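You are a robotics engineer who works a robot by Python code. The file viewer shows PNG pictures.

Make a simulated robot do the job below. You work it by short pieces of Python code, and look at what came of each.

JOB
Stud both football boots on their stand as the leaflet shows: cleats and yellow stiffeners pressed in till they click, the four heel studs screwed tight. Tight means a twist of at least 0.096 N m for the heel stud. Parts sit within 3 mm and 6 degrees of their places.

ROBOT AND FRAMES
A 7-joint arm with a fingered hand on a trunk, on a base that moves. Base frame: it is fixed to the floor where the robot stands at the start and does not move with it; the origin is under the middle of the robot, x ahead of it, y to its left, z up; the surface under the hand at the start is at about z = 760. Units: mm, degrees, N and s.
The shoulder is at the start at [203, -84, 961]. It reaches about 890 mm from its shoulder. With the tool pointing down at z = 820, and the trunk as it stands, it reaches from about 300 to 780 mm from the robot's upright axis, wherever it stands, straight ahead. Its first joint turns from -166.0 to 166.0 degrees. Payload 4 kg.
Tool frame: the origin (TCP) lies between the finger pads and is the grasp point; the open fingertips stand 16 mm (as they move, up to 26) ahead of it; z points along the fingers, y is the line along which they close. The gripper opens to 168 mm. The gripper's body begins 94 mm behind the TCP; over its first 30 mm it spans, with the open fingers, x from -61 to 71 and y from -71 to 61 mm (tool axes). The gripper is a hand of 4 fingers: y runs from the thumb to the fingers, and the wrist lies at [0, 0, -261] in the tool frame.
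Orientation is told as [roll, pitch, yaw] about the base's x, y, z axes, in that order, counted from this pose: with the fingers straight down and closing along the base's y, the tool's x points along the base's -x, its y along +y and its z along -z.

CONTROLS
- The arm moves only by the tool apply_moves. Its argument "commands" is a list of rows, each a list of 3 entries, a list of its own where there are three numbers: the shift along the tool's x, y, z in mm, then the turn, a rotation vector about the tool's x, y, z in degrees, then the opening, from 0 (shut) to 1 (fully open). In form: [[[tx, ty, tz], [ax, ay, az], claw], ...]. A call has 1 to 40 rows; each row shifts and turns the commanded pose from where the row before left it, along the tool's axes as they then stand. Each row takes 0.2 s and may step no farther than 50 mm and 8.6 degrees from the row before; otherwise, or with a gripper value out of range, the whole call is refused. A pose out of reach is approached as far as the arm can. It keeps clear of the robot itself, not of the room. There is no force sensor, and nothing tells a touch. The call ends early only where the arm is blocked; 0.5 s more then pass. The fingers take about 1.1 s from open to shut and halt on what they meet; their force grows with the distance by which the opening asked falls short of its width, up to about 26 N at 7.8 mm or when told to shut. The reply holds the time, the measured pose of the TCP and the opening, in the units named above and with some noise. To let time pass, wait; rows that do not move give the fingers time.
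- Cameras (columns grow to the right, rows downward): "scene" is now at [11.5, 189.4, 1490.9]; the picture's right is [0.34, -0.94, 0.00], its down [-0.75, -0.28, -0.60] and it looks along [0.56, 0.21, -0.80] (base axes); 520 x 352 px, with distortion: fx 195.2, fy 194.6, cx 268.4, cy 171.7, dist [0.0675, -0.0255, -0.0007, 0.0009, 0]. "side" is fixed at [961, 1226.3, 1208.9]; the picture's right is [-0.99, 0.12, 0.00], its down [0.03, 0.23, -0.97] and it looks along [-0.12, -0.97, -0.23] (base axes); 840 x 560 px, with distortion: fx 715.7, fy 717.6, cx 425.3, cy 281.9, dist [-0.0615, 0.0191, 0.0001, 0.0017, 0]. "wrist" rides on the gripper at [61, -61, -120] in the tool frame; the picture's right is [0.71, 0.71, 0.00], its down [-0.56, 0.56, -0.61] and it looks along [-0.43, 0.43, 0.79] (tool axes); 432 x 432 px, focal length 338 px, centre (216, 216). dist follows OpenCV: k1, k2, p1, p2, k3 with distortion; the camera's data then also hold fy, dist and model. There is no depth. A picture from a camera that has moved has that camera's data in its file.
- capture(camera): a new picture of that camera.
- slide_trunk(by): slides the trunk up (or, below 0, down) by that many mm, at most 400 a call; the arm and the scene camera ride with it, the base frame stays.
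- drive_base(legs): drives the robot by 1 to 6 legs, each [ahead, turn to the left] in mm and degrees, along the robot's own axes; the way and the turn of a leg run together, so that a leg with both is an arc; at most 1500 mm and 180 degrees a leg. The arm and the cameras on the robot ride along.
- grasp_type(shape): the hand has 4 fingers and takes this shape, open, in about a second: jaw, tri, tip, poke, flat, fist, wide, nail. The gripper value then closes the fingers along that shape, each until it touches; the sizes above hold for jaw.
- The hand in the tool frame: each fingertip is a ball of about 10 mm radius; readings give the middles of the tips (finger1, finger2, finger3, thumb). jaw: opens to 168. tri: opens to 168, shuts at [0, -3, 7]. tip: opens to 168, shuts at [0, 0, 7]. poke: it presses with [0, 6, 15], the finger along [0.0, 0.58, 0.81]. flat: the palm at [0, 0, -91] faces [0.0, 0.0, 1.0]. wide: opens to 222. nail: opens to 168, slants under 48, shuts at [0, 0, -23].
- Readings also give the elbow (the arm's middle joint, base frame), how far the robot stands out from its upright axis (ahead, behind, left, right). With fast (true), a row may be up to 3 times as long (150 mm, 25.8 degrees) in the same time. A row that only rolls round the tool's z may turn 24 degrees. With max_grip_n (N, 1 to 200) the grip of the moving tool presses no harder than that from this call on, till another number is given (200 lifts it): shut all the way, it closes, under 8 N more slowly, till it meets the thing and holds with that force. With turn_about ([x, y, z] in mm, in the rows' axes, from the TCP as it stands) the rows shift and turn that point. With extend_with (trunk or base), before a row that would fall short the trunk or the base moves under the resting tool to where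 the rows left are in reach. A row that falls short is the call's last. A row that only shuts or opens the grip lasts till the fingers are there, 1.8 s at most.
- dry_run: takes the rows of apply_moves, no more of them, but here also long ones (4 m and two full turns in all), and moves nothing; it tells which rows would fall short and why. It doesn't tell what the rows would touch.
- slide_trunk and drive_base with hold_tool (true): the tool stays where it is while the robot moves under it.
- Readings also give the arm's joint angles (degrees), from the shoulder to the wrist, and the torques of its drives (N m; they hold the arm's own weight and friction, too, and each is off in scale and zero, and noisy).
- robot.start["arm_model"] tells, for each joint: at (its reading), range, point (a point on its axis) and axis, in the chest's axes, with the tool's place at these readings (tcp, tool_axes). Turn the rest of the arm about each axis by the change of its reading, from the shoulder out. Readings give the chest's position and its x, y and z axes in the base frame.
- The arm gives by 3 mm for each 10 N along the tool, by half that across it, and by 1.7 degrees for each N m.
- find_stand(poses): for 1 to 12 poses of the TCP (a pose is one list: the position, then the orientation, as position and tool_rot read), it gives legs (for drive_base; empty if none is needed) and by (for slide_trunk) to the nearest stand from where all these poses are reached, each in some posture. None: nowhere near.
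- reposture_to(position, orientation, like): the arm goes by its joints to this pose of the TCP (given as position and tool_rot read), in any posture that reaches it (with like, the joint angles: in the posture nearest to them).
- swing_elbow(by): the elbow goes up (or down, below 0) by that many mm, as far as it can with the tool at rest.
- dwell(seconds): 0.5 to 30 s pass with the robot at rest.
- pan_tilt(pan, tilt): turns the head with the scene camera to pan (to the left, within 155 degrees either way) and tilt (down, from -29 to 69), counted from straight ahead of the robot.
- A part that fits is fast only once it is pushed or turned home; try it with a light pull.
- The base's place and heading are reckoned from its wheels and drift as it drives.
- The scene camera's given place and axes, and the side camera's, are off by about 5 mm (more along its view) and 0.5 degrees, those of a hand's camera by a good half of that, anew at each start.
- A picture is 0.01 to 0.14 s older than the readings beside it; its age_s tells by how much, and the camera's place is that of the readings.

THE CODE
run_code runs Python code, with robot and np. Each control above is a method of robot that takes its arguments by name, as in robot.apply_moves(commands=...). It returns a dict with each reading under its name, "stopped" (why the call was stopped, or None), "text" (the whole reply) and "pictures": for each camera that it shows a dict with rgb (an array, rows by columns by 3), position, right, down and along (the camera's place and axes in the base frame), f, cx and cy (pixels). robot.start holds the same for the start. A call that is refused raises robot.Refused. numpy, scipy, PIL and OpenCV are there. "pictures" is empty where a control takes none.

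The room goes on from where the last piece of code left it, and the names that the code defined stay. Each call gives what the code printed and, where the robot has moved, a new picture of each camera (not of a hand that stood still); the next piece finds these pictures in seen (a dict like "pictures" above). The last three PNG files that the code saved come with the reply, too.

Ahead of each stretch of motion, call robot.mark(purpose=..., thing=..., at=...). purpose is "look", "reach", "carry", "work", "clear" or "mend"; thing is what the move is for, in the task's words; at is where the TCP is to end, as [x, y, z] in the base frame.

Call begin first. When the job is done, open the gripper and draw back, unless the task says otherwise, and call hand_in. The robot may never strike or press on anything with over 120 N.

Request:
begin()

```text
The code runs in /workdir/runs/start0.
time_s: 0.0
position: [456.6, -21.5, 1122.3]
tool_rot: [-0.1, 0.0, -0.1]
finger_gap: 167.7
shape: jaw
fingertips: [[92.3, -0.5, 6.7], [-0.5, 93.3, 6.9], [-92.8, 0.2, 6.9], [0.4, -93.1, 6.7]]
joint angles: [30.3, -44.1, -11.5, 93.0, 0.1, 98.5, -76.2]
joint torques: [0.23, 0.23, -5.23, -6.63, -0.01, 0.01, 0.04]
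elbow: [187.1, -87.8, 1302.2]
trunk travel left (down, up): [-525.0, 65.0]
robot x, y, heading: [0.7, 2.7, 0.0]
stands out: [561.0, 255.0, 267.0, 267.0]
chest position: [0.4, -0.1, 1040.1]
chest axes: [[1.0, 0.0, 0.0], [0.0, 1.0, 0.0], [0.0, 0.0, 1.0]]
head pan, tilt: [20.2, 53.0]
at 0 s; pictures: scene, wrist, side
```

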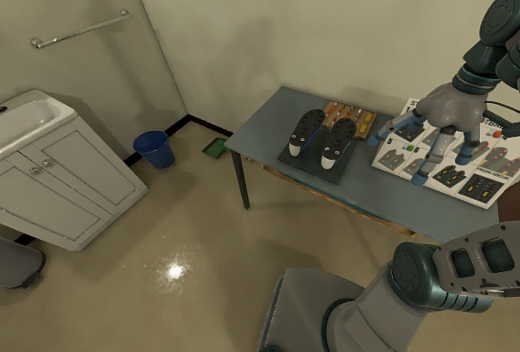

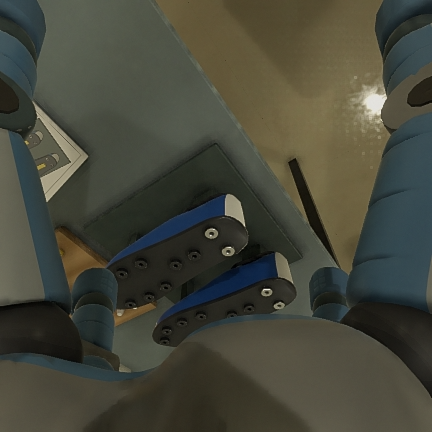

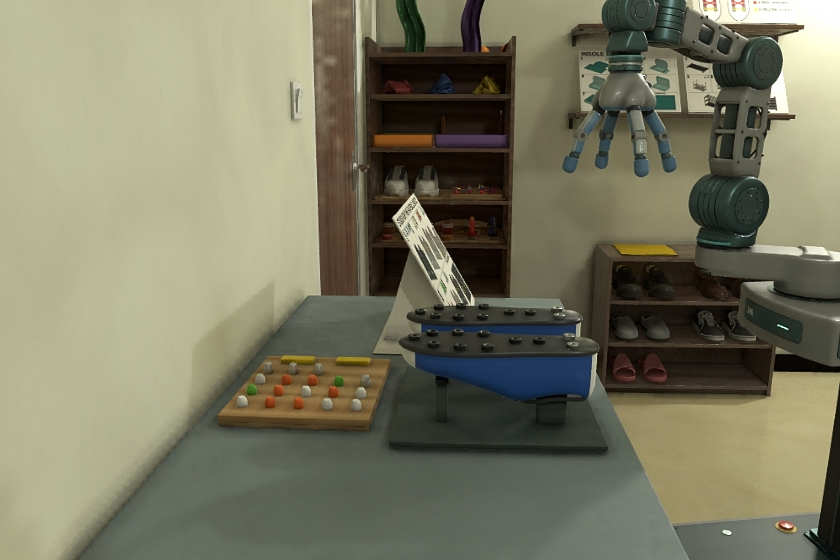

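```python
import numpy as np, cv2
from PIL import Image
print(robot.start.keys())
for k,v in robot.start.items():
    if k!='pictures': print(k, v)
for c,p in robot.start['pictures'].items():
    print(c, {k:(v if k!='rgb' else v.shape) for k,v in p.items()})
def crop(p,box,s,name):
    im=p['rgb'] if isinstance(p,dict) else p
    x0,y0,x1,y1=box
    o=cv2.resize(np.ascontiguousarray(im[y0:y1,x0:x1]),None,fx=s,fy=s,interpolation=cv2.INTER_CUBIC)
    Image.fromarray(o).save(name)
P=robot.start['pictures']
crop(P['scene'],(260,80,520,230),5,'a.png')
crop(P['side'],(200,180,620,460),3,'b.png')
print([m for m in dir(robot) if not m.startswith('_')])
```

```text
dict_keys(['stopped', 'text', 'time_s', 'position', 'tool_rot', 'finger_gap', 'shape', 'fingertips', 'joint angles', 'joint torques', 'elbow', 'trunk travel left (down, up)', 'robot x, y, heading', 'stands out', 'chest position', 'chest axes', 'head pan, tilt', 'pictures', 'arm_model'])
stopped None
text time_s: 0.0
position: [456.6, -21.5, 1122.3]
tool_rot: [-0.1, 0.0, -0.1]
finger_gap: 167.7
shape: jaw
fingertips: [[92.3, -0.5, 6.7], [-0.5, 93.3, 6.9], [-92.8, 0.2, 6.9], [0.4, -93.1, 6.7]]
joint angles: [30.3, -44.1, -11.5, 93.0, 0.1, 98.5, -76.2]
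joint torques: [0.23, 0.23, -5.23, -6.63, -0.01, 0.01, 0.04]
elbow: [187.1, -87.8, 1302.2]
trunk travel left (down, up): [-525.0, 65.0]
robot x, y, heading: [0.7, 2.7, 0.0]
stands out: [561.0, 255.0, 267.0, 267.0]
chest position: [0.4, -0.1, 1040.1]
chest axes: [[1.0, 0.0, 0.0], [0.0, 1.0, 0.0], [0.0, 0.0, 1.0]]
head pan, tilt: [20.2, 53.0]
time_s 0.0
position [456.6, -21.5, 1122.3]
tool_rot [-0.1, 0.0, -0.1]
finger_gap 167.7
shape jaw
fingertips [[92.3, -0.5, 6.7], [-0.5, 93.3, 6.9], [-92.8, 0.2, 6.9], [0.4, -93.1, 6.7]]
joint angles [30.3, -44.1, -11.5, 93.0, 0.1, 98.5, -76.2]
joint torques [0.23, 0.23, -5.23, -6.63, -0.01, 0.01, 0.04]
elbow [187.1, -87.8, 1302.2]
trunk travel left (down, up) [-525.0, 65.0]
robot x, y, heading [0.7, 2.7, 0.0]
stands out [561.0, 255.0, 267.0, 267.0]
chest position [0.4, -0.1, 1040.1]
chest axes [[1.0, 0.0, 0.0], [0.0, 1.0, 0.0], [0.0, 0.0, 1.0]]
head pan, tilt [20.2, 53.0]
arm_model {'at': [30.26, -44.09, -11.54, 93.01, 0.06, 98.53, -76.24], 'range': [[-164.0, 164.0], [-135.0, 135.0], [-84.0, 118.0], [2.0, 147.0], [-84.0, 84.0], [-115.0, 115.0], [-172.0, 172.0]], 'point': [[60.0, 0.0, -159.7], [203.4, -83.7, -79.7], [203.4, -83.7, 0.1], [186.6, -87.8, 264.2], [384.5, -39.1, 331.2], [456.5, -21.4, 342.3], [456.5, -21.4, 272.3]], 'axis': [[0.0, 0.0, -1.0], [0.0, 0.0, -1.0], [-0.2391, 0.971, 0.0], [-0.2391, 0.971, 0.0], [0.1441, 0.0355, -0.9889], [-0.238, 0.9713, 0.0002], [0.0, 0.0002, -1.0]], 'slides': [False, False, False, False, False, False, False], 'tcp': [456.5, -21.4, 81.5], 'tool_axes': [[-1.0, -0.0002, 0.0], [-0.0002, 1.0, 0.0002], [0.0, 0.0002, -1.0]]}
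scene {'position': array([  11.5,  189.4, 1490.9]), 'right': array([ 0.345 , -0.9386,  0.    ]), 'down': array([-0.7497, -0.2756, -0.6016]), 'along': array([ 0.5647,  0.2075, -0.7988]), 'f': 195.2, 'cx': 268.4, 'cy': 171.7, 'fy': 194.6, 'dist': array([ 0.0675, -0.0255, -0.0007,  0.0009,  0.    ]), 'model': 'radial', 'age_s': 0.031, 'rgb': (352, 520, 3)}
wrist {'position': array([ 396.4,  -83.4, 1241.3]), 'right': array([-7.054e-01,  7.088e-01,  1.000e-04]), 'down': array([0.5598, 0.557 , 0.6136]), 'along': array([ 0.4348,  0.4329, -0.7897]), 'f': 338.0, 'cx': 216.0, 'cy': 216.0, 'age_s': 0.046, 'rgb': (432, 432, 3)}
side {'position': array([ 961. , 1226.3, 1208.9]), 'right': array([-0.9929,  0.119 ,  0.    ]), 'down': array([ 0.0272,  0.2266, -0.9736]), 'along': array([-0.1159, -0.9667, -0.2282]), 'f': 715.7, 'cx': 425.3, 'cy': 281.9, 'fy': 717.6, 'dist': array([-0.0615,  0.0191,  0.0001,  0.0017,  0.    ]), 'model': 'radial', 'age_s': 0.035, 'rgb': (560, 840, 3)}
['Refused', 'start']
at 0 s; pictures: a.png, b.png
```

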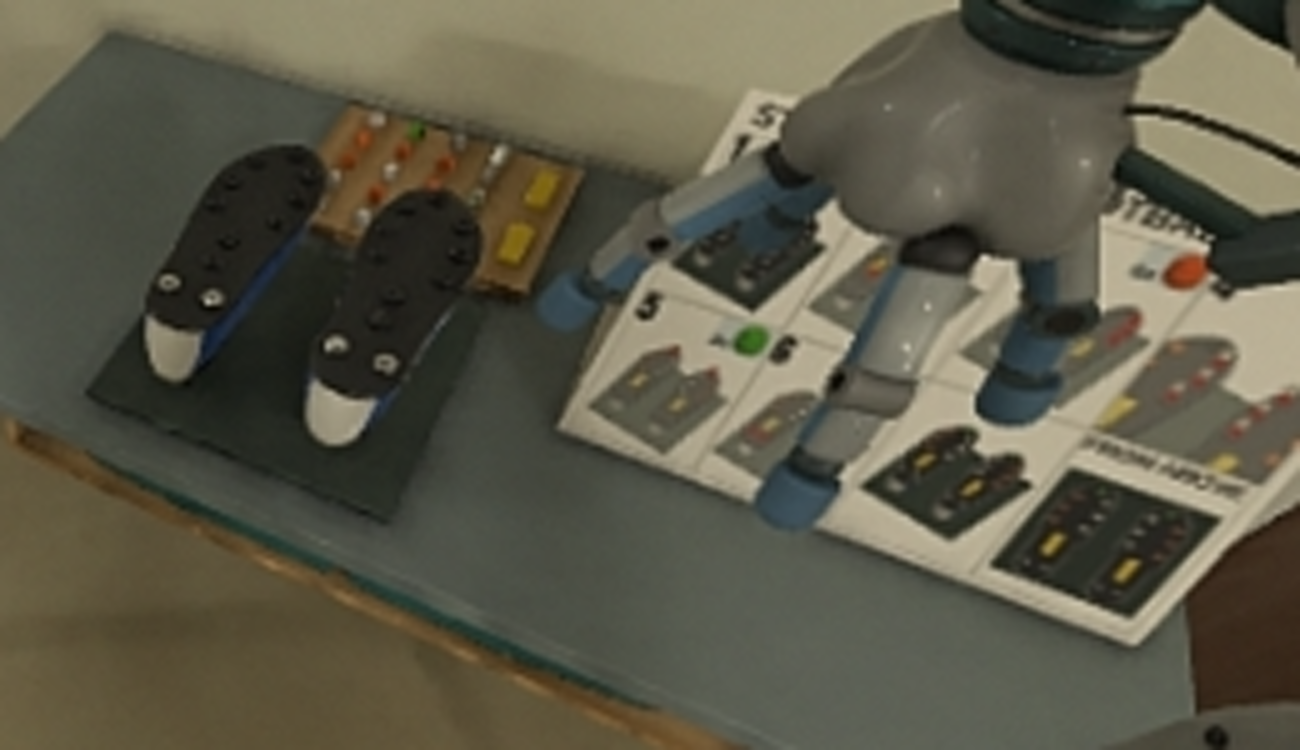

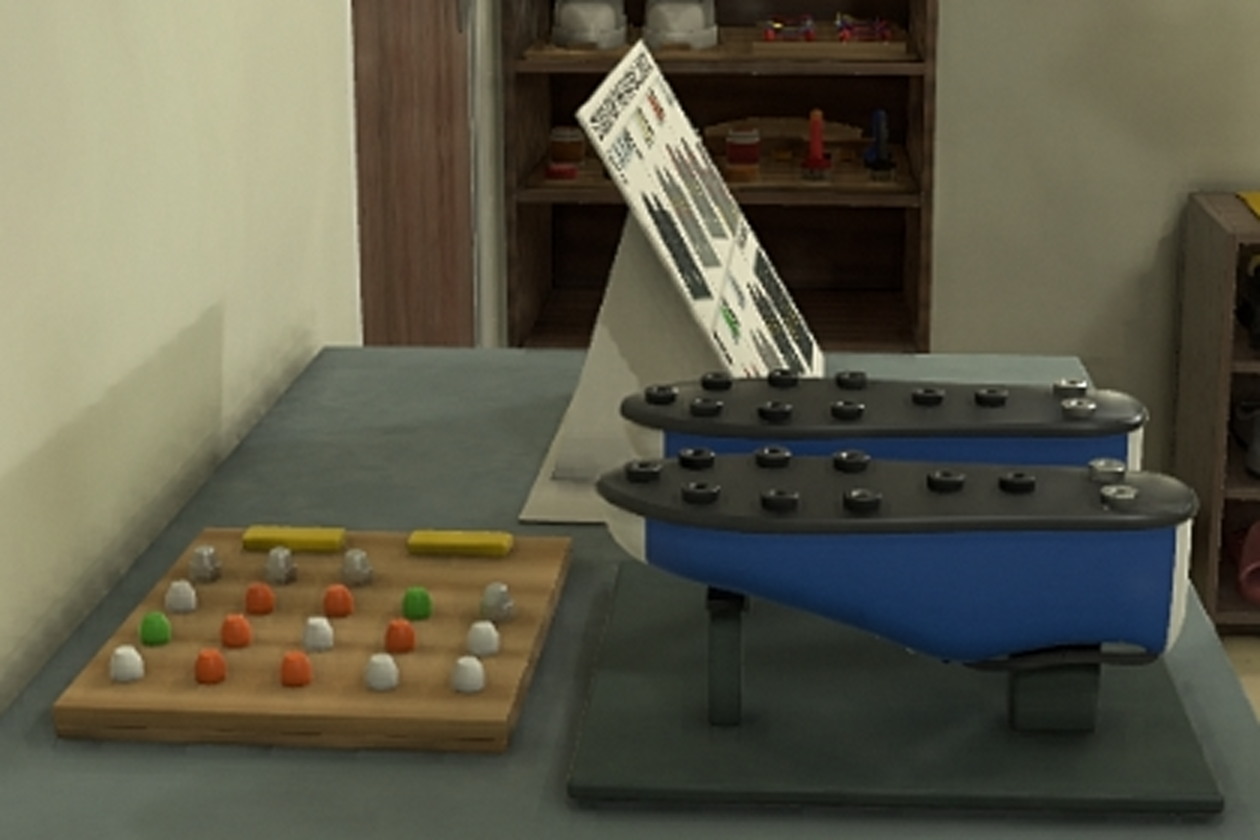

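```python
from scipy.spatial.transform import Rotation as Rot
def Kd(p):
    K=np.array([[p['f'],0,p['cx']],[0,p.get('fy',p['f']),p['cy']],[0,0,1.]])
    d=np.array(p.get('dist',np.zeros(5)),float)
    return K,d
def Rc(p):
    M=np.array([p['right'],p['down'],p['along']],float)
    U,S,Vt=np.linalg.svd(M); return U@Vt
def ray(p,uv):
    K,d=Kd(p)
    n=cv2.undistortPoints(np.array([[uv]],float),K,d)[0,0]
    v=Rc(p).T@np.array([n[0],n[1],1.]); return np.array(p['position'],float),v/np.linalg.norm(v)
def proj(p,X):
    K,d=Kd(p); X=np.atleast_2d(np.array(X,float))
    Xc=(X-np.array(p['position']))@Rc(p).T
    return cv2.projectPoints(Xc,np.zeros(3),np.zeros(3),K,d)[0][:,0]
def onz(p,uv,z):
    o,v=ray(p,uv); return o+v*(z-o[2])/v[2]
def tri(obs):
    A=np.zeros((3,3));b=np.zeros(3);R=[]
    for p,uv in obs:
        o,v=ray(p,uv);M=np.eye(3)-np.outer(v,v);A+=M;b+=M@o;R.append((o,M))
    X=np.linalg.solve(A,b)
    return X,[round(float(np.linalg.norm(M@(X-o))),1) for o,M in R]
np.set_printoptions(precision=1,suppress=True)
S0,C0,W0=P['side'],P['scene'],P['wrist']
sb=lambda x,y:(200+(x+.5)/3-.5,180+(y+.5)/3-.5)
sa=lambda x,y:(260+(x+.5)/5-.5,80+(y+.5)/5-.5)
print('heel L outer',tri([(S0,sb(1118,493)),(C0,sa(168,283)),(W0,(278,305))]))
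print('heel L inner',tri([(S0,sb(1106,466)),(C0,sa(212,298)),(W0,(266,292))]))
print('heel R inner',tri([(S0,sb(1079,405)),(C0,sa(335,345)),(W0,(228,251))]))
print('heel R outer',tri([(S0,sb(1070,384)),(C0,sa(385,362)),(W0,(211,233))]))
print('yellow',tri([(S0,sb(294,537)),(C0,sa(541,188))]),tri([(S0,sb(460,541)),(C0,sa(516,243))]))
print('green',tri([(S0,sb(155,628)),(C0,sa(417,131))]))
print('leaflet TL',tri([(S0,sb(577,113)),(C0,sa(750,90))]))
print('leaflet TR side', ray(S0,sb(642,40)))
print('leaflet BL',onz(C0,sa(557,430),765),'BR',onz(C0,sa(1138,645),765))
print('stand corner',tri([(S0,sb(1222,800)),(C0,sa(88,392))]))
print('tray corner',tri([(S0,sb(205,529)),(C0,sa(583,170))]))
crop(W0,(60,120,340,380),4,'a.png')
```

```text
heel L outer (array([646.1, 307.6, 898.4]), [1.7, 3.6, 2.6])
heel L inner (array([638.9, 267.3, 899.3]), [2.0, 4.3, 2.7])
heel R inner (array([618.9, 159.9, 899.7]), [2.4, 4.2, 2.0])
heel R outer (array([611.7, 119.4, 900.5]), [2.9, 4.9, 2.3])
yellow (array([1047.4,  -13. ,  786.8]), [6.3, 6.3]) (array([948. ,   3.9, 785.3]), [5.4, 5.4])
green (array([1113.1,  128.3,  786.4]), [5.3, 5.3])
leaflet TL (array([ 868. ,  -85.4, 1027.9]), [5.1, 5.1])
leaflet TR side (array([ 961. , 1226.3, 1208.9]), array([-0.1, -1. , -0.1]))
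leaflet BL [723.9 -60.6 765. ] BR [ 648.9 -488.1  765. ]
stand corner (array([610.7, 366.4, 770.8]), [3.0, 3.0])
tray corner (array([1104.7,  -56.1,  779.9]), [6.9, 6.9])
at 0 s; pictures: a.png
```

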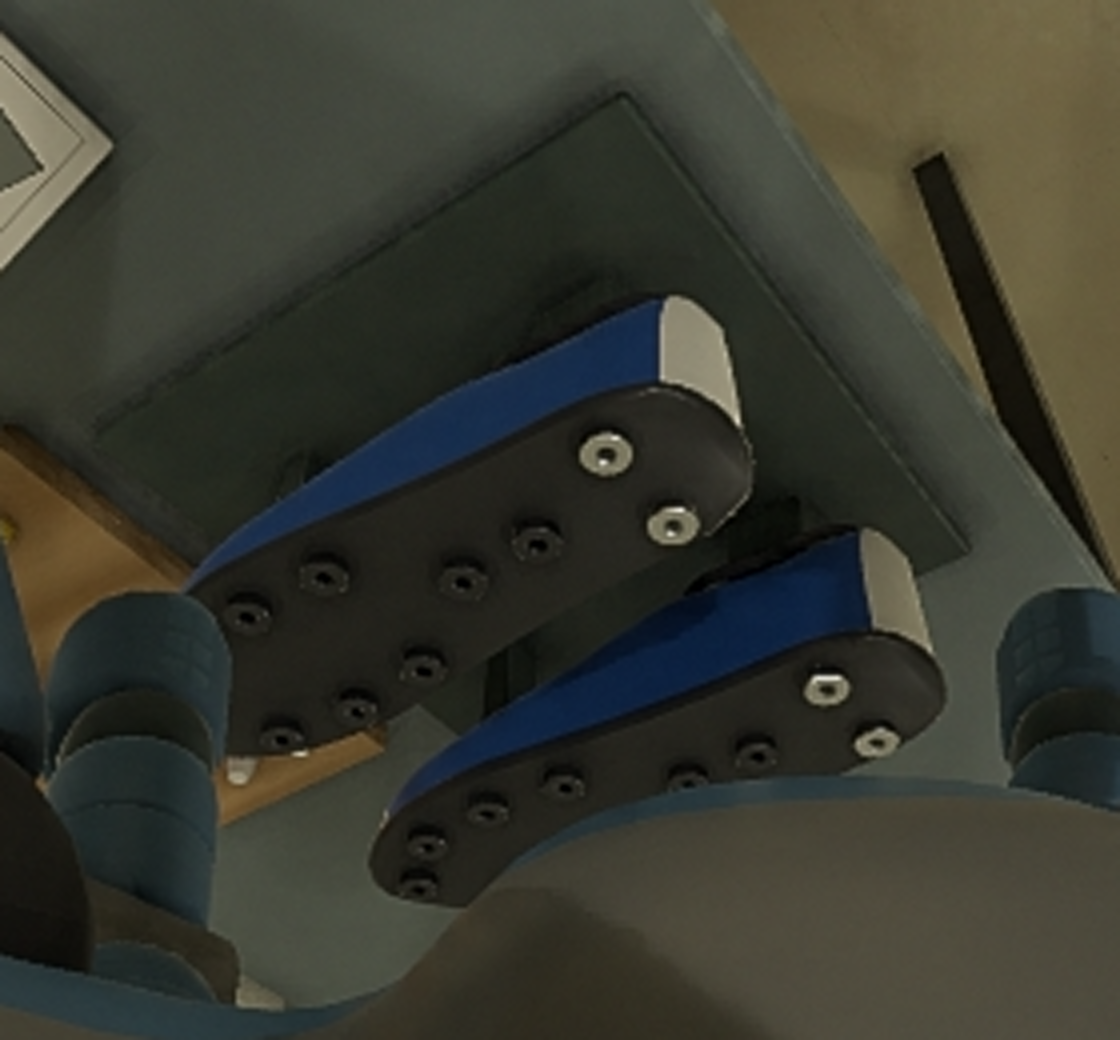

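```python
import pickle, time
R0=np.diag([-1.,1,-1])
def Rof(rpy): return Rot.from_euler('xyz',rpy,degrees=True).as_matrix()@R0
def rpyof(R): return Rot.from_matrix(R@R0).as_euler('xyz',degrees=True)
class St: pass
st=St(); st.p=np.array([456.6,-21.4,1122.0]); st.R=Rof([0,0,0]); st.g=1.0; st.last=robot.start
def rows_from(poses,p=None,R=None):
    p=st.p.copy() if p is None else p; R=st.R.copy() if R is None else R; rows=[]
    for q,Q,g in poses:
        t=R.T@(q-p); a=Rot.from_matrix(R.T@Q).as_rotvec(degrees=True)
        rows.append([[float(x) for x in t],[float(x) for x in a],float(np.clip(g,0,1))]); p,R=q,Q
    return rows
def line(p0,Ra,g0,p1,Rb,g1,v=45,w=8,n=None,ease=True):
    rv=Rot.from_matrix(Ra.T@Rb).as_rotvec(); d=np.linalg.norm(p1-p0); ang=np.degrees(np.linalg.norm(rv))
    k=max(d/v,ang/w,1e-6)
    if n is None: n=int(np.ceil(k+(1 if (ease and k>2) else 0)))
    wts=np.ones(n)
    if ease and n>2: wts[0]=wts[-1]=.5
    s=np.cumsum(wts)/wts.sum()
    return [(p0+(p1-p0)*t,Ra@Rot.from_rotvec(rv*t).as_matrix(),g0+(g1-g0)*t) for t in s]
def show(r):
    print('t',r['time_s'],'pos',r['position'],'rot',r['tool_rot'],'gap',r['finger_gap'],'stop',r['stopped'],'| cmd',st.p,rpyof(st.R))
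    print('  q',r['joint angles'],'tq',r['joint torques'],'chest z',r['chest position'][2])
def run(poses,quiet=False,**kw):
    r=None
    for i in range(0,len(poses),40):
        ch=poses[i:i+40]
        r=robot.apply_moves(commands=rows_from(ch),**kw)
        st.p,st.R,st.g=ch[-1][0].copy(),ch[-1][1].copy(),ch[-1][2]; st.last=r
        if r['stopped']:
            print('STOPPED',r['text']); break
    if not quiet: show(r)
    return r
CAMP=np.array([61,-61,-120.]); 
Rw=Rof([-0.1,0,-0.1]); CAMR=Rc(W0)@Rw
print(CAMR.round(3).tolist(), Rw.T@(W0['position']-np.array(robot.start['position'])))
def wcam(p,R): 
    M=CAMR@R.T
    return dict(position=p+R@CAMP,right=M[0],down=M[1],along=M[2],f=338.,cx=216.,cy=216.)
BL=np.array([724,-61,765.]);BR=np.array([649,-488,765.]);TL=np.array([868,-85,1028.]);TR=TL+BR-BL
ctr=(BL+TR)/2
# robot's own link heights from the side picture
for uv in [(700,272),(700,248),(742,283),(745,325),(800,360),(690,205)]:
    o,v=ray(S0,uv); 
    print(uv,[ (o+v*(y-o[1])/v[1]).round() for y in (-84,0,80)])
best=[]
for tilt in (10,15,20,25):
    R=Rot.from_euler('z',-10,degrees=True).as_matrix()@Rot.from_euler('y',-tilt,degrees=True).as_matrix()@Rof([0,0,-45])
    c=wcam(np.zeros(3),R); o,v=ray(c,(212,175))
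    for D in (400,450):
        p=ctr-v*D-R@CAMP
        print(tilt,D,p,rpyof(R),proj(wcam(p,R),[BL,BR,TL,TR]).round().tolist())
crop(S0,(560,0,840,560),2,'a.png')
```

```text
[[0.707, 0.708, -0.001], [-0.559, 0.557, -0.615], [-0.434, 0.435, 0.789]] [  60.1  -62.2 -118.9]
(700, 272) [array([252., -84., 904.]), array([297.,   0., 924.]), array([341.,  80., 943.])]
(700, 248) [array([256., -84., 953.]), array([302.,   0., 969.]), array([345.,  80., 985.])]
(742, 283) [array([158., -84., 879.]), array([210.,   0., 900.]), array([259.,  80., 921.])]
(745, 325) [array([142., -84., 790.]), array([195.,   0., 817.]), array([245.,  80., 843.])]
(800, 360) [array([  7., -84., 708.]), array([ 68.,   0., 740.]), array([126.,  80., 771.])]
(690, 205) [array([ 285.,  -84., 1039.]), array([ 328.,    0., 1050.]), array([ 369.,   80., 1060.])]
10 400 [ 605.  -255.  1095.2] [  7.1  -7.1 -55.4] [[382.0, 63.0], [42.0, 64.0], [414.0, 307.0], [11.0, 308.0]]
10 450 [ 572.8 -248.8 1132.9] [  7.1  -7.1 -55.4] [[364.0, 75.0], [59.0, 75.0], [390.0, 291.0], [35.0, 292.0]]
15 400 [ 588.6 -252.1 1080.8] [ 10.7 -10.5 -56. ] [[387.0, 56.0], [36.0, 57.0], [407.0, 306.0], [18.0, 307.0]]
15 450 [ 553.2 -245.3 1115.5] [ 10.7 -10.5 -56. ] [[368.0, 69.0], [55.0, 70.0], [385.0, 291.0], [40.0, 292.0]]
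20 400 [ 573.4 -249.4 1065. ] [ 14.4 -14.  -56.8] [[392.0, 50.0], [30.0, 51.0], [401.0, 304.0], [24.0, 305.0]]
20 450 [ 535.2 -242.1 1096.4] [ 14.4 -14.  -56.8] [[373.0, 64.0], [50.0, 64.0], [380.0, 290.0], [46.0, 290.0]]
25 400 [ 559.6 -247.  1047.9] [ 18.2 -17.4 -57.8] [[398.0, 45.0], [24.0, 45.0], [395.0, 302.0], [31.0, 302.0]]
25 450 [ 518.9 -239.3 1075.8] [ 18.2 -17.4 -57.8] [[377.0, 59.0], [45.0, 60.0], [375.0, 288.0], [51.0, 288.0]]
at 0 s; pictures: a.png
```

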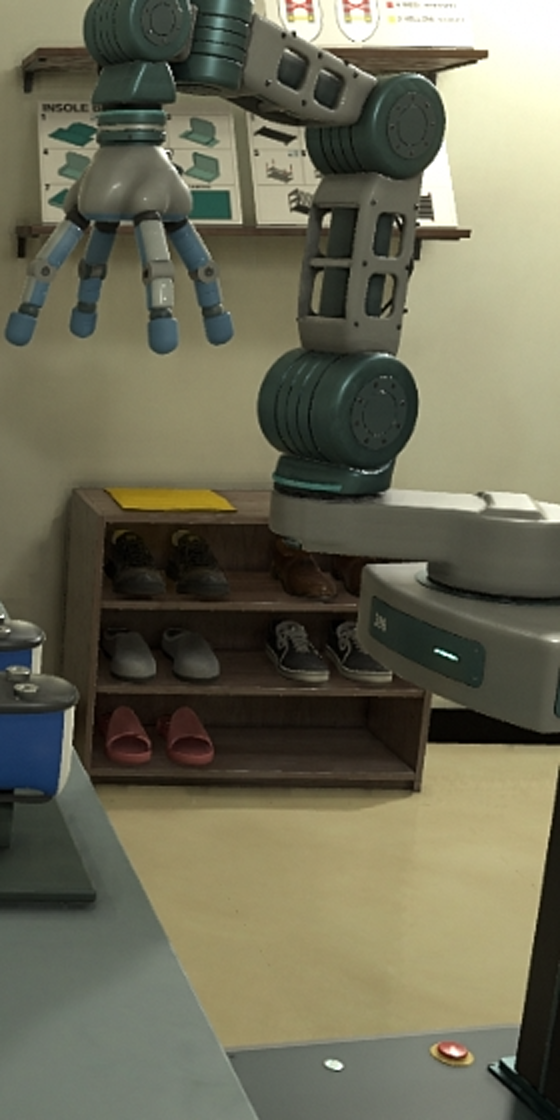

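```python
R=Rot.from_euler('z',-10,degrees=True).as_matrix()@Rot.from_euler('y',-15,degrees=True).as_matrix()@Rof([0,0,-45])
p=np.array([566,-248,1102.])
poses=line(st.p,st.R,1,p,R,1)
d=robot.dry_run(commands=rows_from(poses)); print(d['text'])
robot.mark(purpose='look',thing='leaflet',at=p.tolist())
r=run(poses)
print(r['pictures'].keys())
WL=robot.capture(camera='wrist')['pictures']['wrist']
im=np.ascontiguousarray(WL['rgb'][::-1,::-1])
crop(im,(0,80,432,420),3,'a.png')
```

```text
every row is in reach
fingertips at the last pose, as now bent (base frame): [[517.0, -173.0, 1078.0], [642.0, -195.0, 1113.0], [619.0, -324.0, 1112.0], [494.0, -302.0, 1078.0]]
t 2.4 pos [566.3, -245.2, 1103.3] rot [10.5, -10.6, -56.1] gap 167.7 stop None | cmd [ 566. -248. 1102.] [ 10.7 -10.5 -56. ]
  q [72.6, -69.7, 25.9, 51.2, 47.3, 87.3, -85.4] tq [0.61, -0.05, -13.05, -6.25, -0.14, -0.36, 0.01] chest z 1040.4
dict_keys([])
at 2 s; pictures: scene, wrist, side, a.png
```

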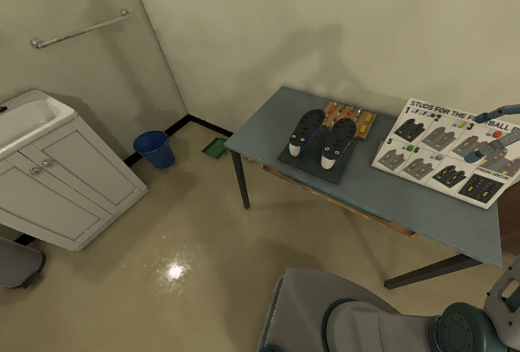

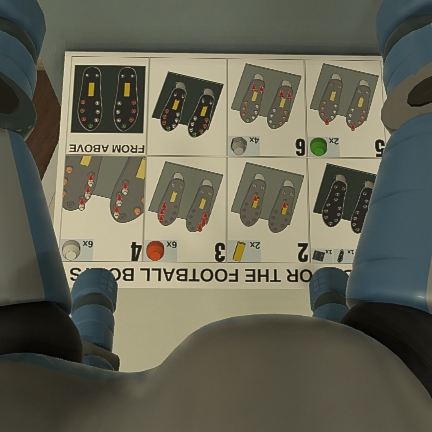

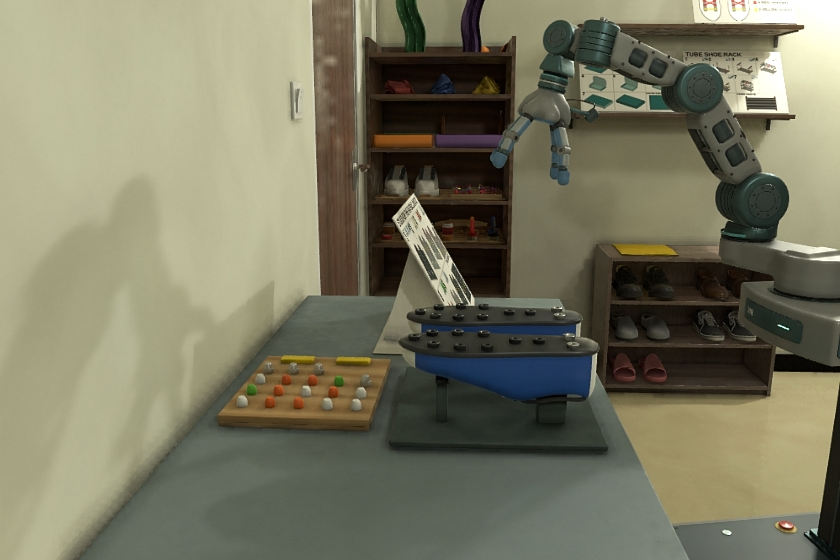

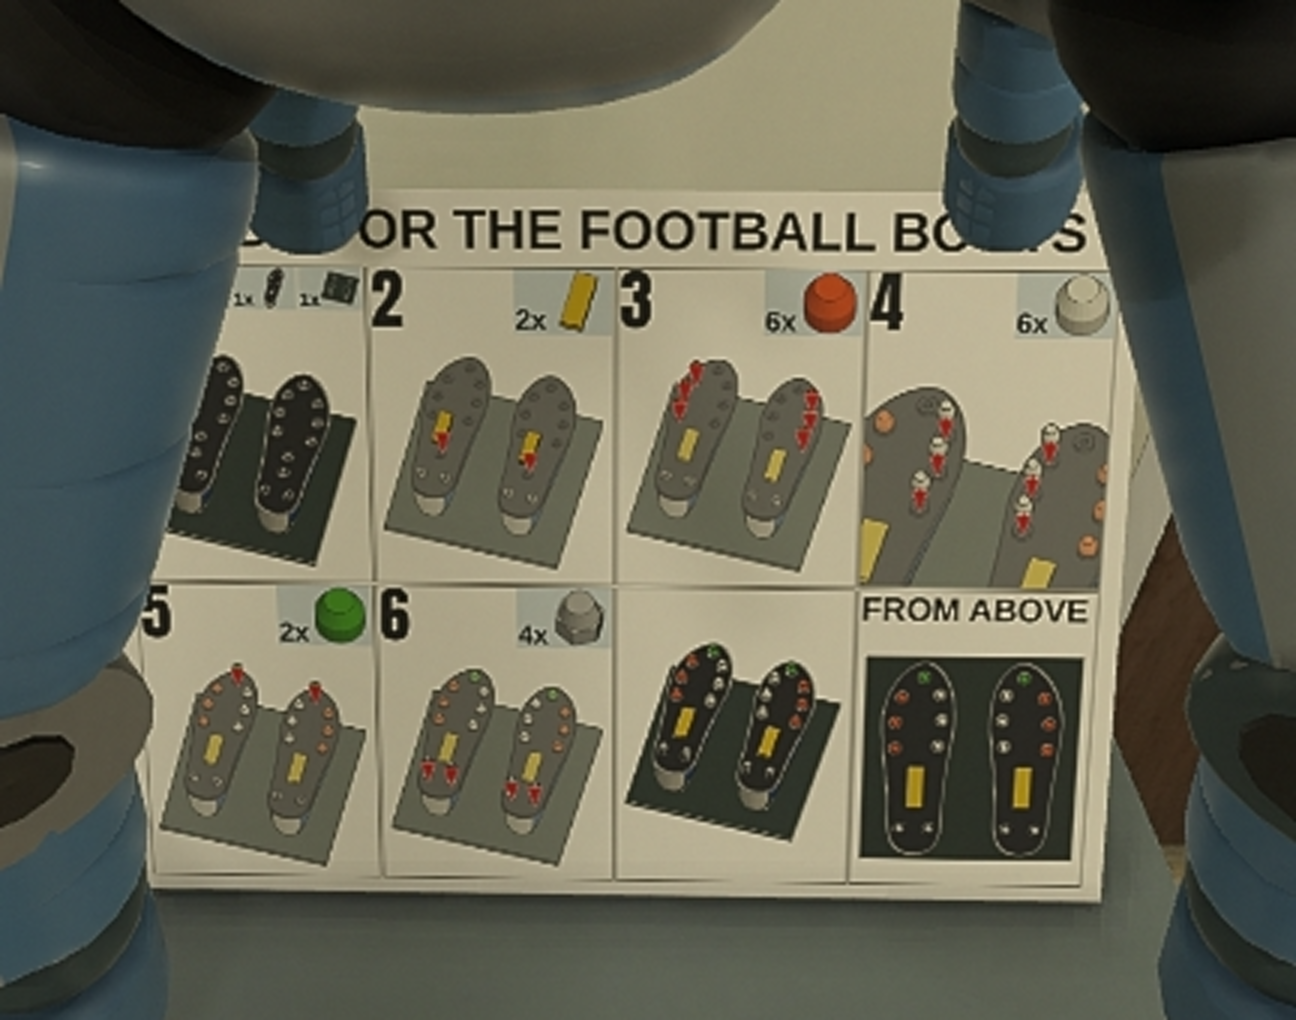

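```python
def avgcap(cam,n=4):
    ps=[robot.capture(camera=cam)['pictures'][cam] for i in range(n)]
    p=dict(ps[-1]); p['rgb']=np.mean([q['rgb'].astype(float) for q in ps],0).round().astype(np.uint8)
    for k in ('position','right','down','along'): p[k]=np.mean([q[k] for q in ps],0)
    return p
WL=avgcap('wrist',4)
im=np.ascontiguousarray(WL['rgb'][::-1,::-1])
crop(im,(120,165,375,275),6,'a.png')
crop(im,(120,272,375,378),6,'b.png')
S1=avgcap('side',4); C1=avgcap('scene',4)
crop(S1,(215,340,400,435),8,'c.png')
rr=robot.dry_run(commands=[[[0,0,0],[0,0,0],1]]); print(rr['text'])
print(robot.capture(camera='scene')['text'])
```

```text
every row is in reach
fingertips at the last pose, as now bent (base frame): [[517.0, -173.0, 1078.0], [642.0, -195.0, 1113.0], [619.0, -324.0, 1112.0], [494.0, -302.0, 1078.0]]
taken
at 2 s; pictures: scene, wrist, side, a.png, b.png, c.png
```

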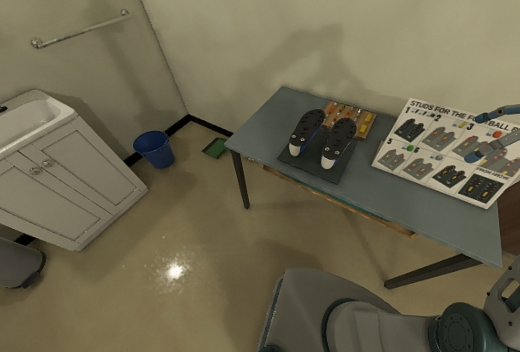

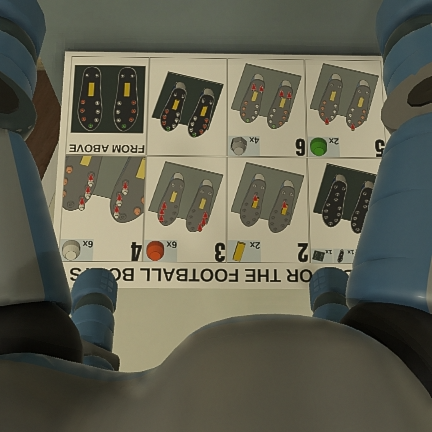

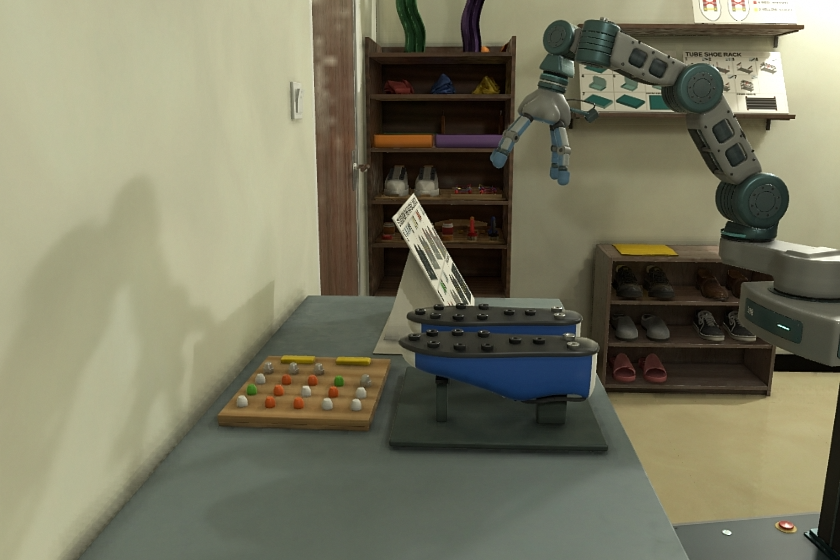

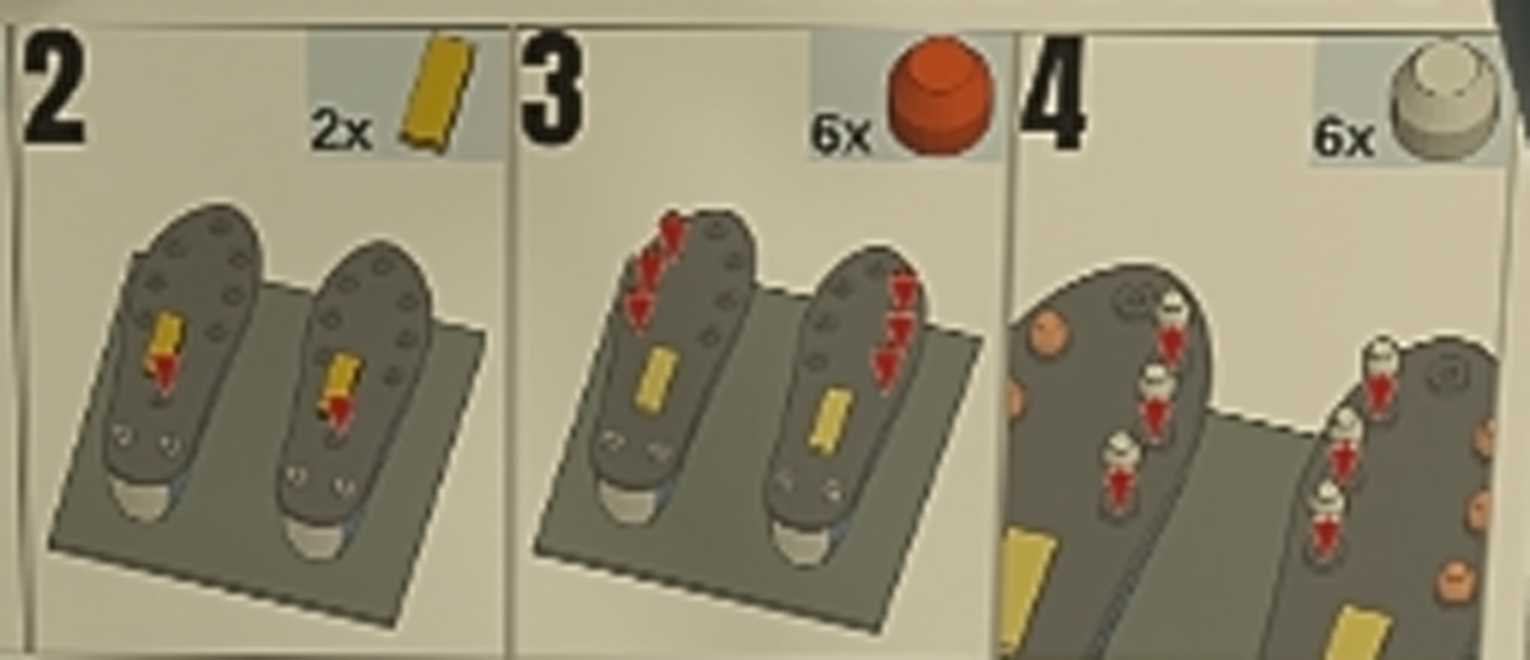

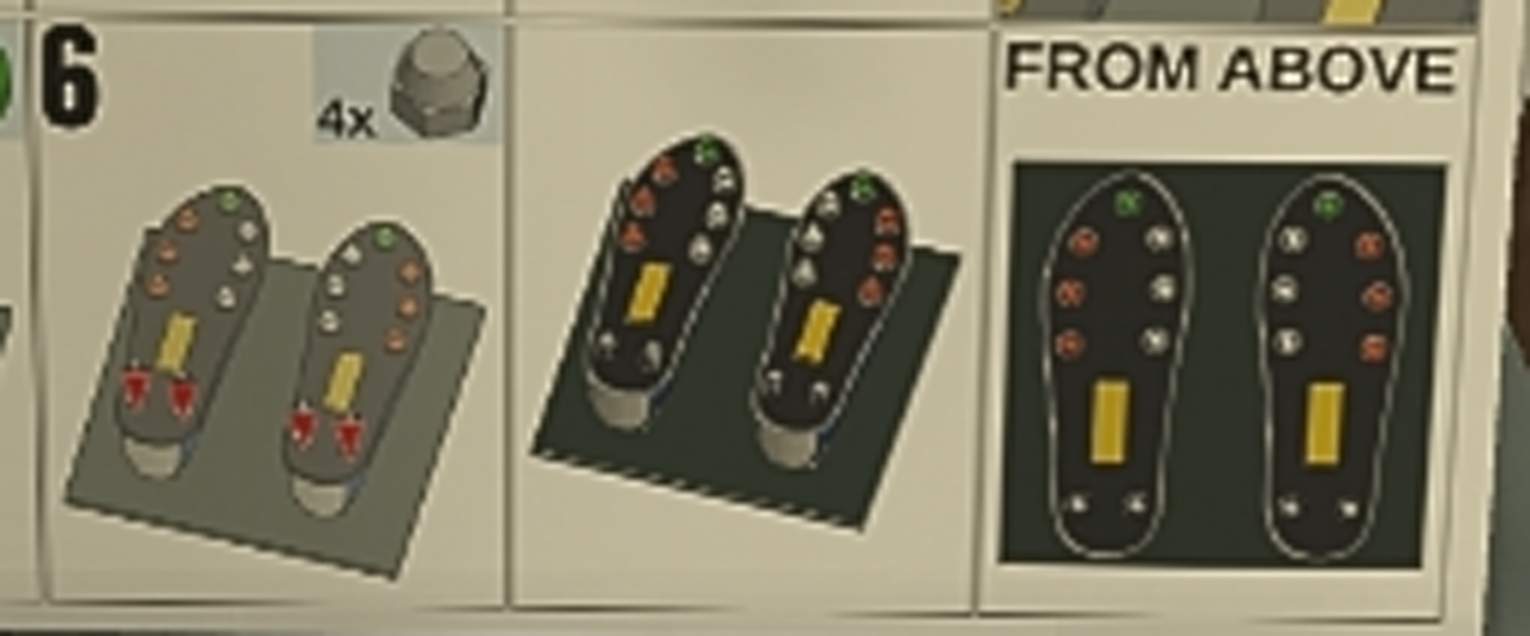

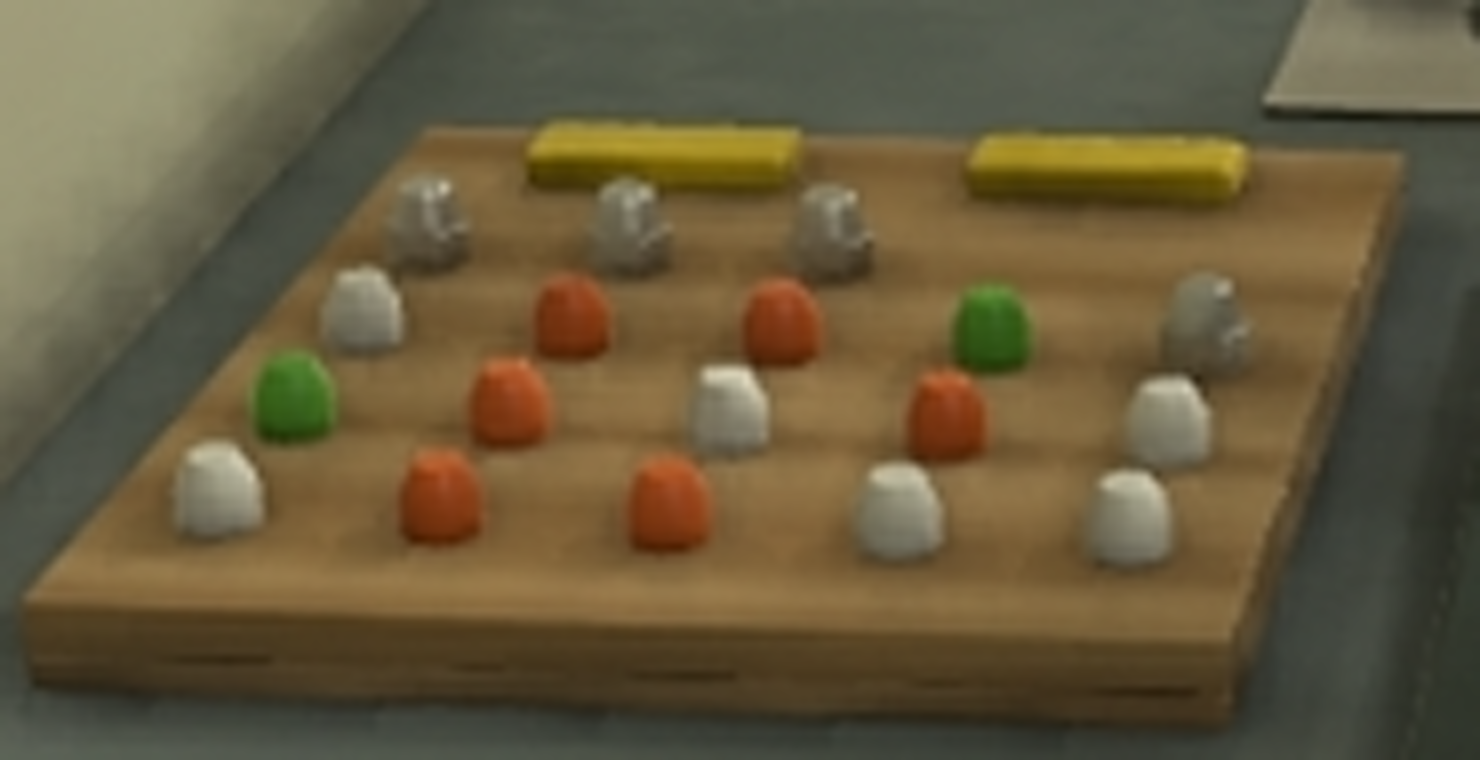

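```python
sc=lambda x,y:(215+(x+.5)/8-.5,340+(y+.5)/8-.5)
tray_px={'W1':(219,497),'O1':(441,503),'O2':(669,509),'W2':(898,517),'W3':(1129,523),
'G1':(295,402),'O3':(510,408),'W4':(729,414),'O4':(947,420),'W5':(1169,426),
'W6':(364,314),'O5':(572,321),'O6':(782,327),'G2':(992,333),'H1':(1207,330),
'H2':(428,226),'H3':(630,232),'H4':(831,238),'Y1':(664,156),'Y2':(1108,168)}
T0={k:onz(S1,sc(*v),786) for k,v in tray_px.items()}
for k,v in T0.items(): print(k,v)
print('corners',[onz(S1,sc(*v),779) for v in [(25,598),(1232,635),(1405,152),(428,128)]])
print('wall foot',onz(S0,(78,559),760),onz(S0,(309,296),760),'table front',onz(S0,(690,559),760),onz(S0,(560,299),760))
sock_px={'Lg':(644,467),'Lo3':(700,490),'Lo2':(779,497),'Lo1':(861,497),'Li3':(696,455),'Li2':(772,454),'Li1':(851,458),'Ls2':(946,478),'Ls1':(1017,479),'Lho':(1118,491),'Lhi':(1106,465),
'Rg':(661,392),'Ri3':(706,404),'Ri2':(775,408),'Ri1':(847,407),'Ro3':(716,378),'Ro2':(783,375),'Ro1':(850,377),'Rs2':(928,394),'Rs1':(991,394),'Rhi':(1079,404),'Rho':(1070,384)}
K0={k:onz(S0,sb(*v),899) for k,v in sock_px.items()}
for k,v in K0.items(): print(k,v)
# table legs and front edge from the scene picture
print('legs',onz(C1,(247,208),0),onz(C1,(387,286),0),'table corners',onz(C1,(223,146),760),onz(C1,(501,267),760),onz(C1,(282,86),760))
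print('base front',onz(C1,(287,268),250),onz(C1,(287,268),150))
ps=[[*T0['W1'][:2],795,0,0,-55],[*T0['H2'][:2],795,0,0,-55],[*T0['Y1'][:2],795,0,0,-55],[*K0['Rho'][:2],915,0,0,-55],[*K0['Lho'][:2],915,0,0,-55],[*K0['Lho'][:2],960,0,0,-55],[*K0['Rho'][:2],960,0,0,-55],[*T0['W1'][:2],950,0,0,-55]]
r=robot.find_stand(poses=[[float(x) for x in q] for q in ps]); print(r['text'])
```

```text
W1 [1117.4  190.8  786. ]
O1 [1075.   198.2  786. ]
O2 [1031.9  205.8  786. ]
W2 [988.8 214.4 786. ]
W3 [945.7 222.1 786. ]
G1 [1108.5  143.3  786. ]
O3 [1065.8  151.1  786. ]
W4 [1022.6  159.   786. ]
O4 [979.9 166.9 786. ]
W5 [936.7 174.9 786. ]
W6 [1099.9   95.5  786. ]
O5 [1056.8  104.2  786. ]
O6 [1013.7  112.4  786. ]
G2 [971.  120.6 786. ]
H1 [927.3 123.9 786. ]
H2 [1091.6   43.5  786. ]
H3 [1048.    52.1  786. ]
H4 [1005.1   60.6  786. ]
Y1 [1043.4    3.5  786. ]
Y2 [945.3  22.6 786. ]
corners [array([1149.8,  218.7,  779. ]), array([928.2, 259.3, 779. ]), array([878. ,  -0.4, 779. ]), array([1099.8,  -42.3,  779. ])]
wall foot [1245.7  540.7  760. ] [1045.2 -555.   760. ] table front [609.5 613.  760. ] [ 421.3 -449.8  760. ]
Lg [859.4 245.7 899. ]
Lo3 [837.3 284.  899. ]
Lo2 [802.6 298.5 899. ]
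Lo1 [765.2 303.1 899. ]
Li3 [832.1 229.3 899. ]
Li2 [794.9 232.1 899. ]
Li1 [757.8 243.2 899. ]
Ls2 [719.5 279.9 899. ]
Ls1 [686.6 285.5 899. ]
Lho [645. 309. 899.]
Lhi [638.  269.4 899. ]
Rg [836.2 112.8 899. ]
Ri3 [815.2 139.3 899. ]
Ri2 [780.1 151.3 899. ]
Ri1 [742.1 153.9 899. ]
Ro3 [802.7  87.6 899. ]
Ro2 [764.8  85.7 899. ]
Ro1 [728.5  94.4 899. ]
Rs2 [693.7 134.  899. ]
Rs1 [659.9 138.2 899. ]
Rhi [618.6 163.2 899. ]
Rho [611.5 123.5 899. ]
legs [645.9 613.4   0. ] [ 457.2 -464.3    0. ] table corners [604.1 658.  760. ] [ 420.9 -480.6  760. ] [1255.8  547.3  760. ]
base front [274.2 172.5 250. ] [295.4 171.2 150. ]
legs: None
by: None
at 2 s; pictures: scene, wrist, side
```

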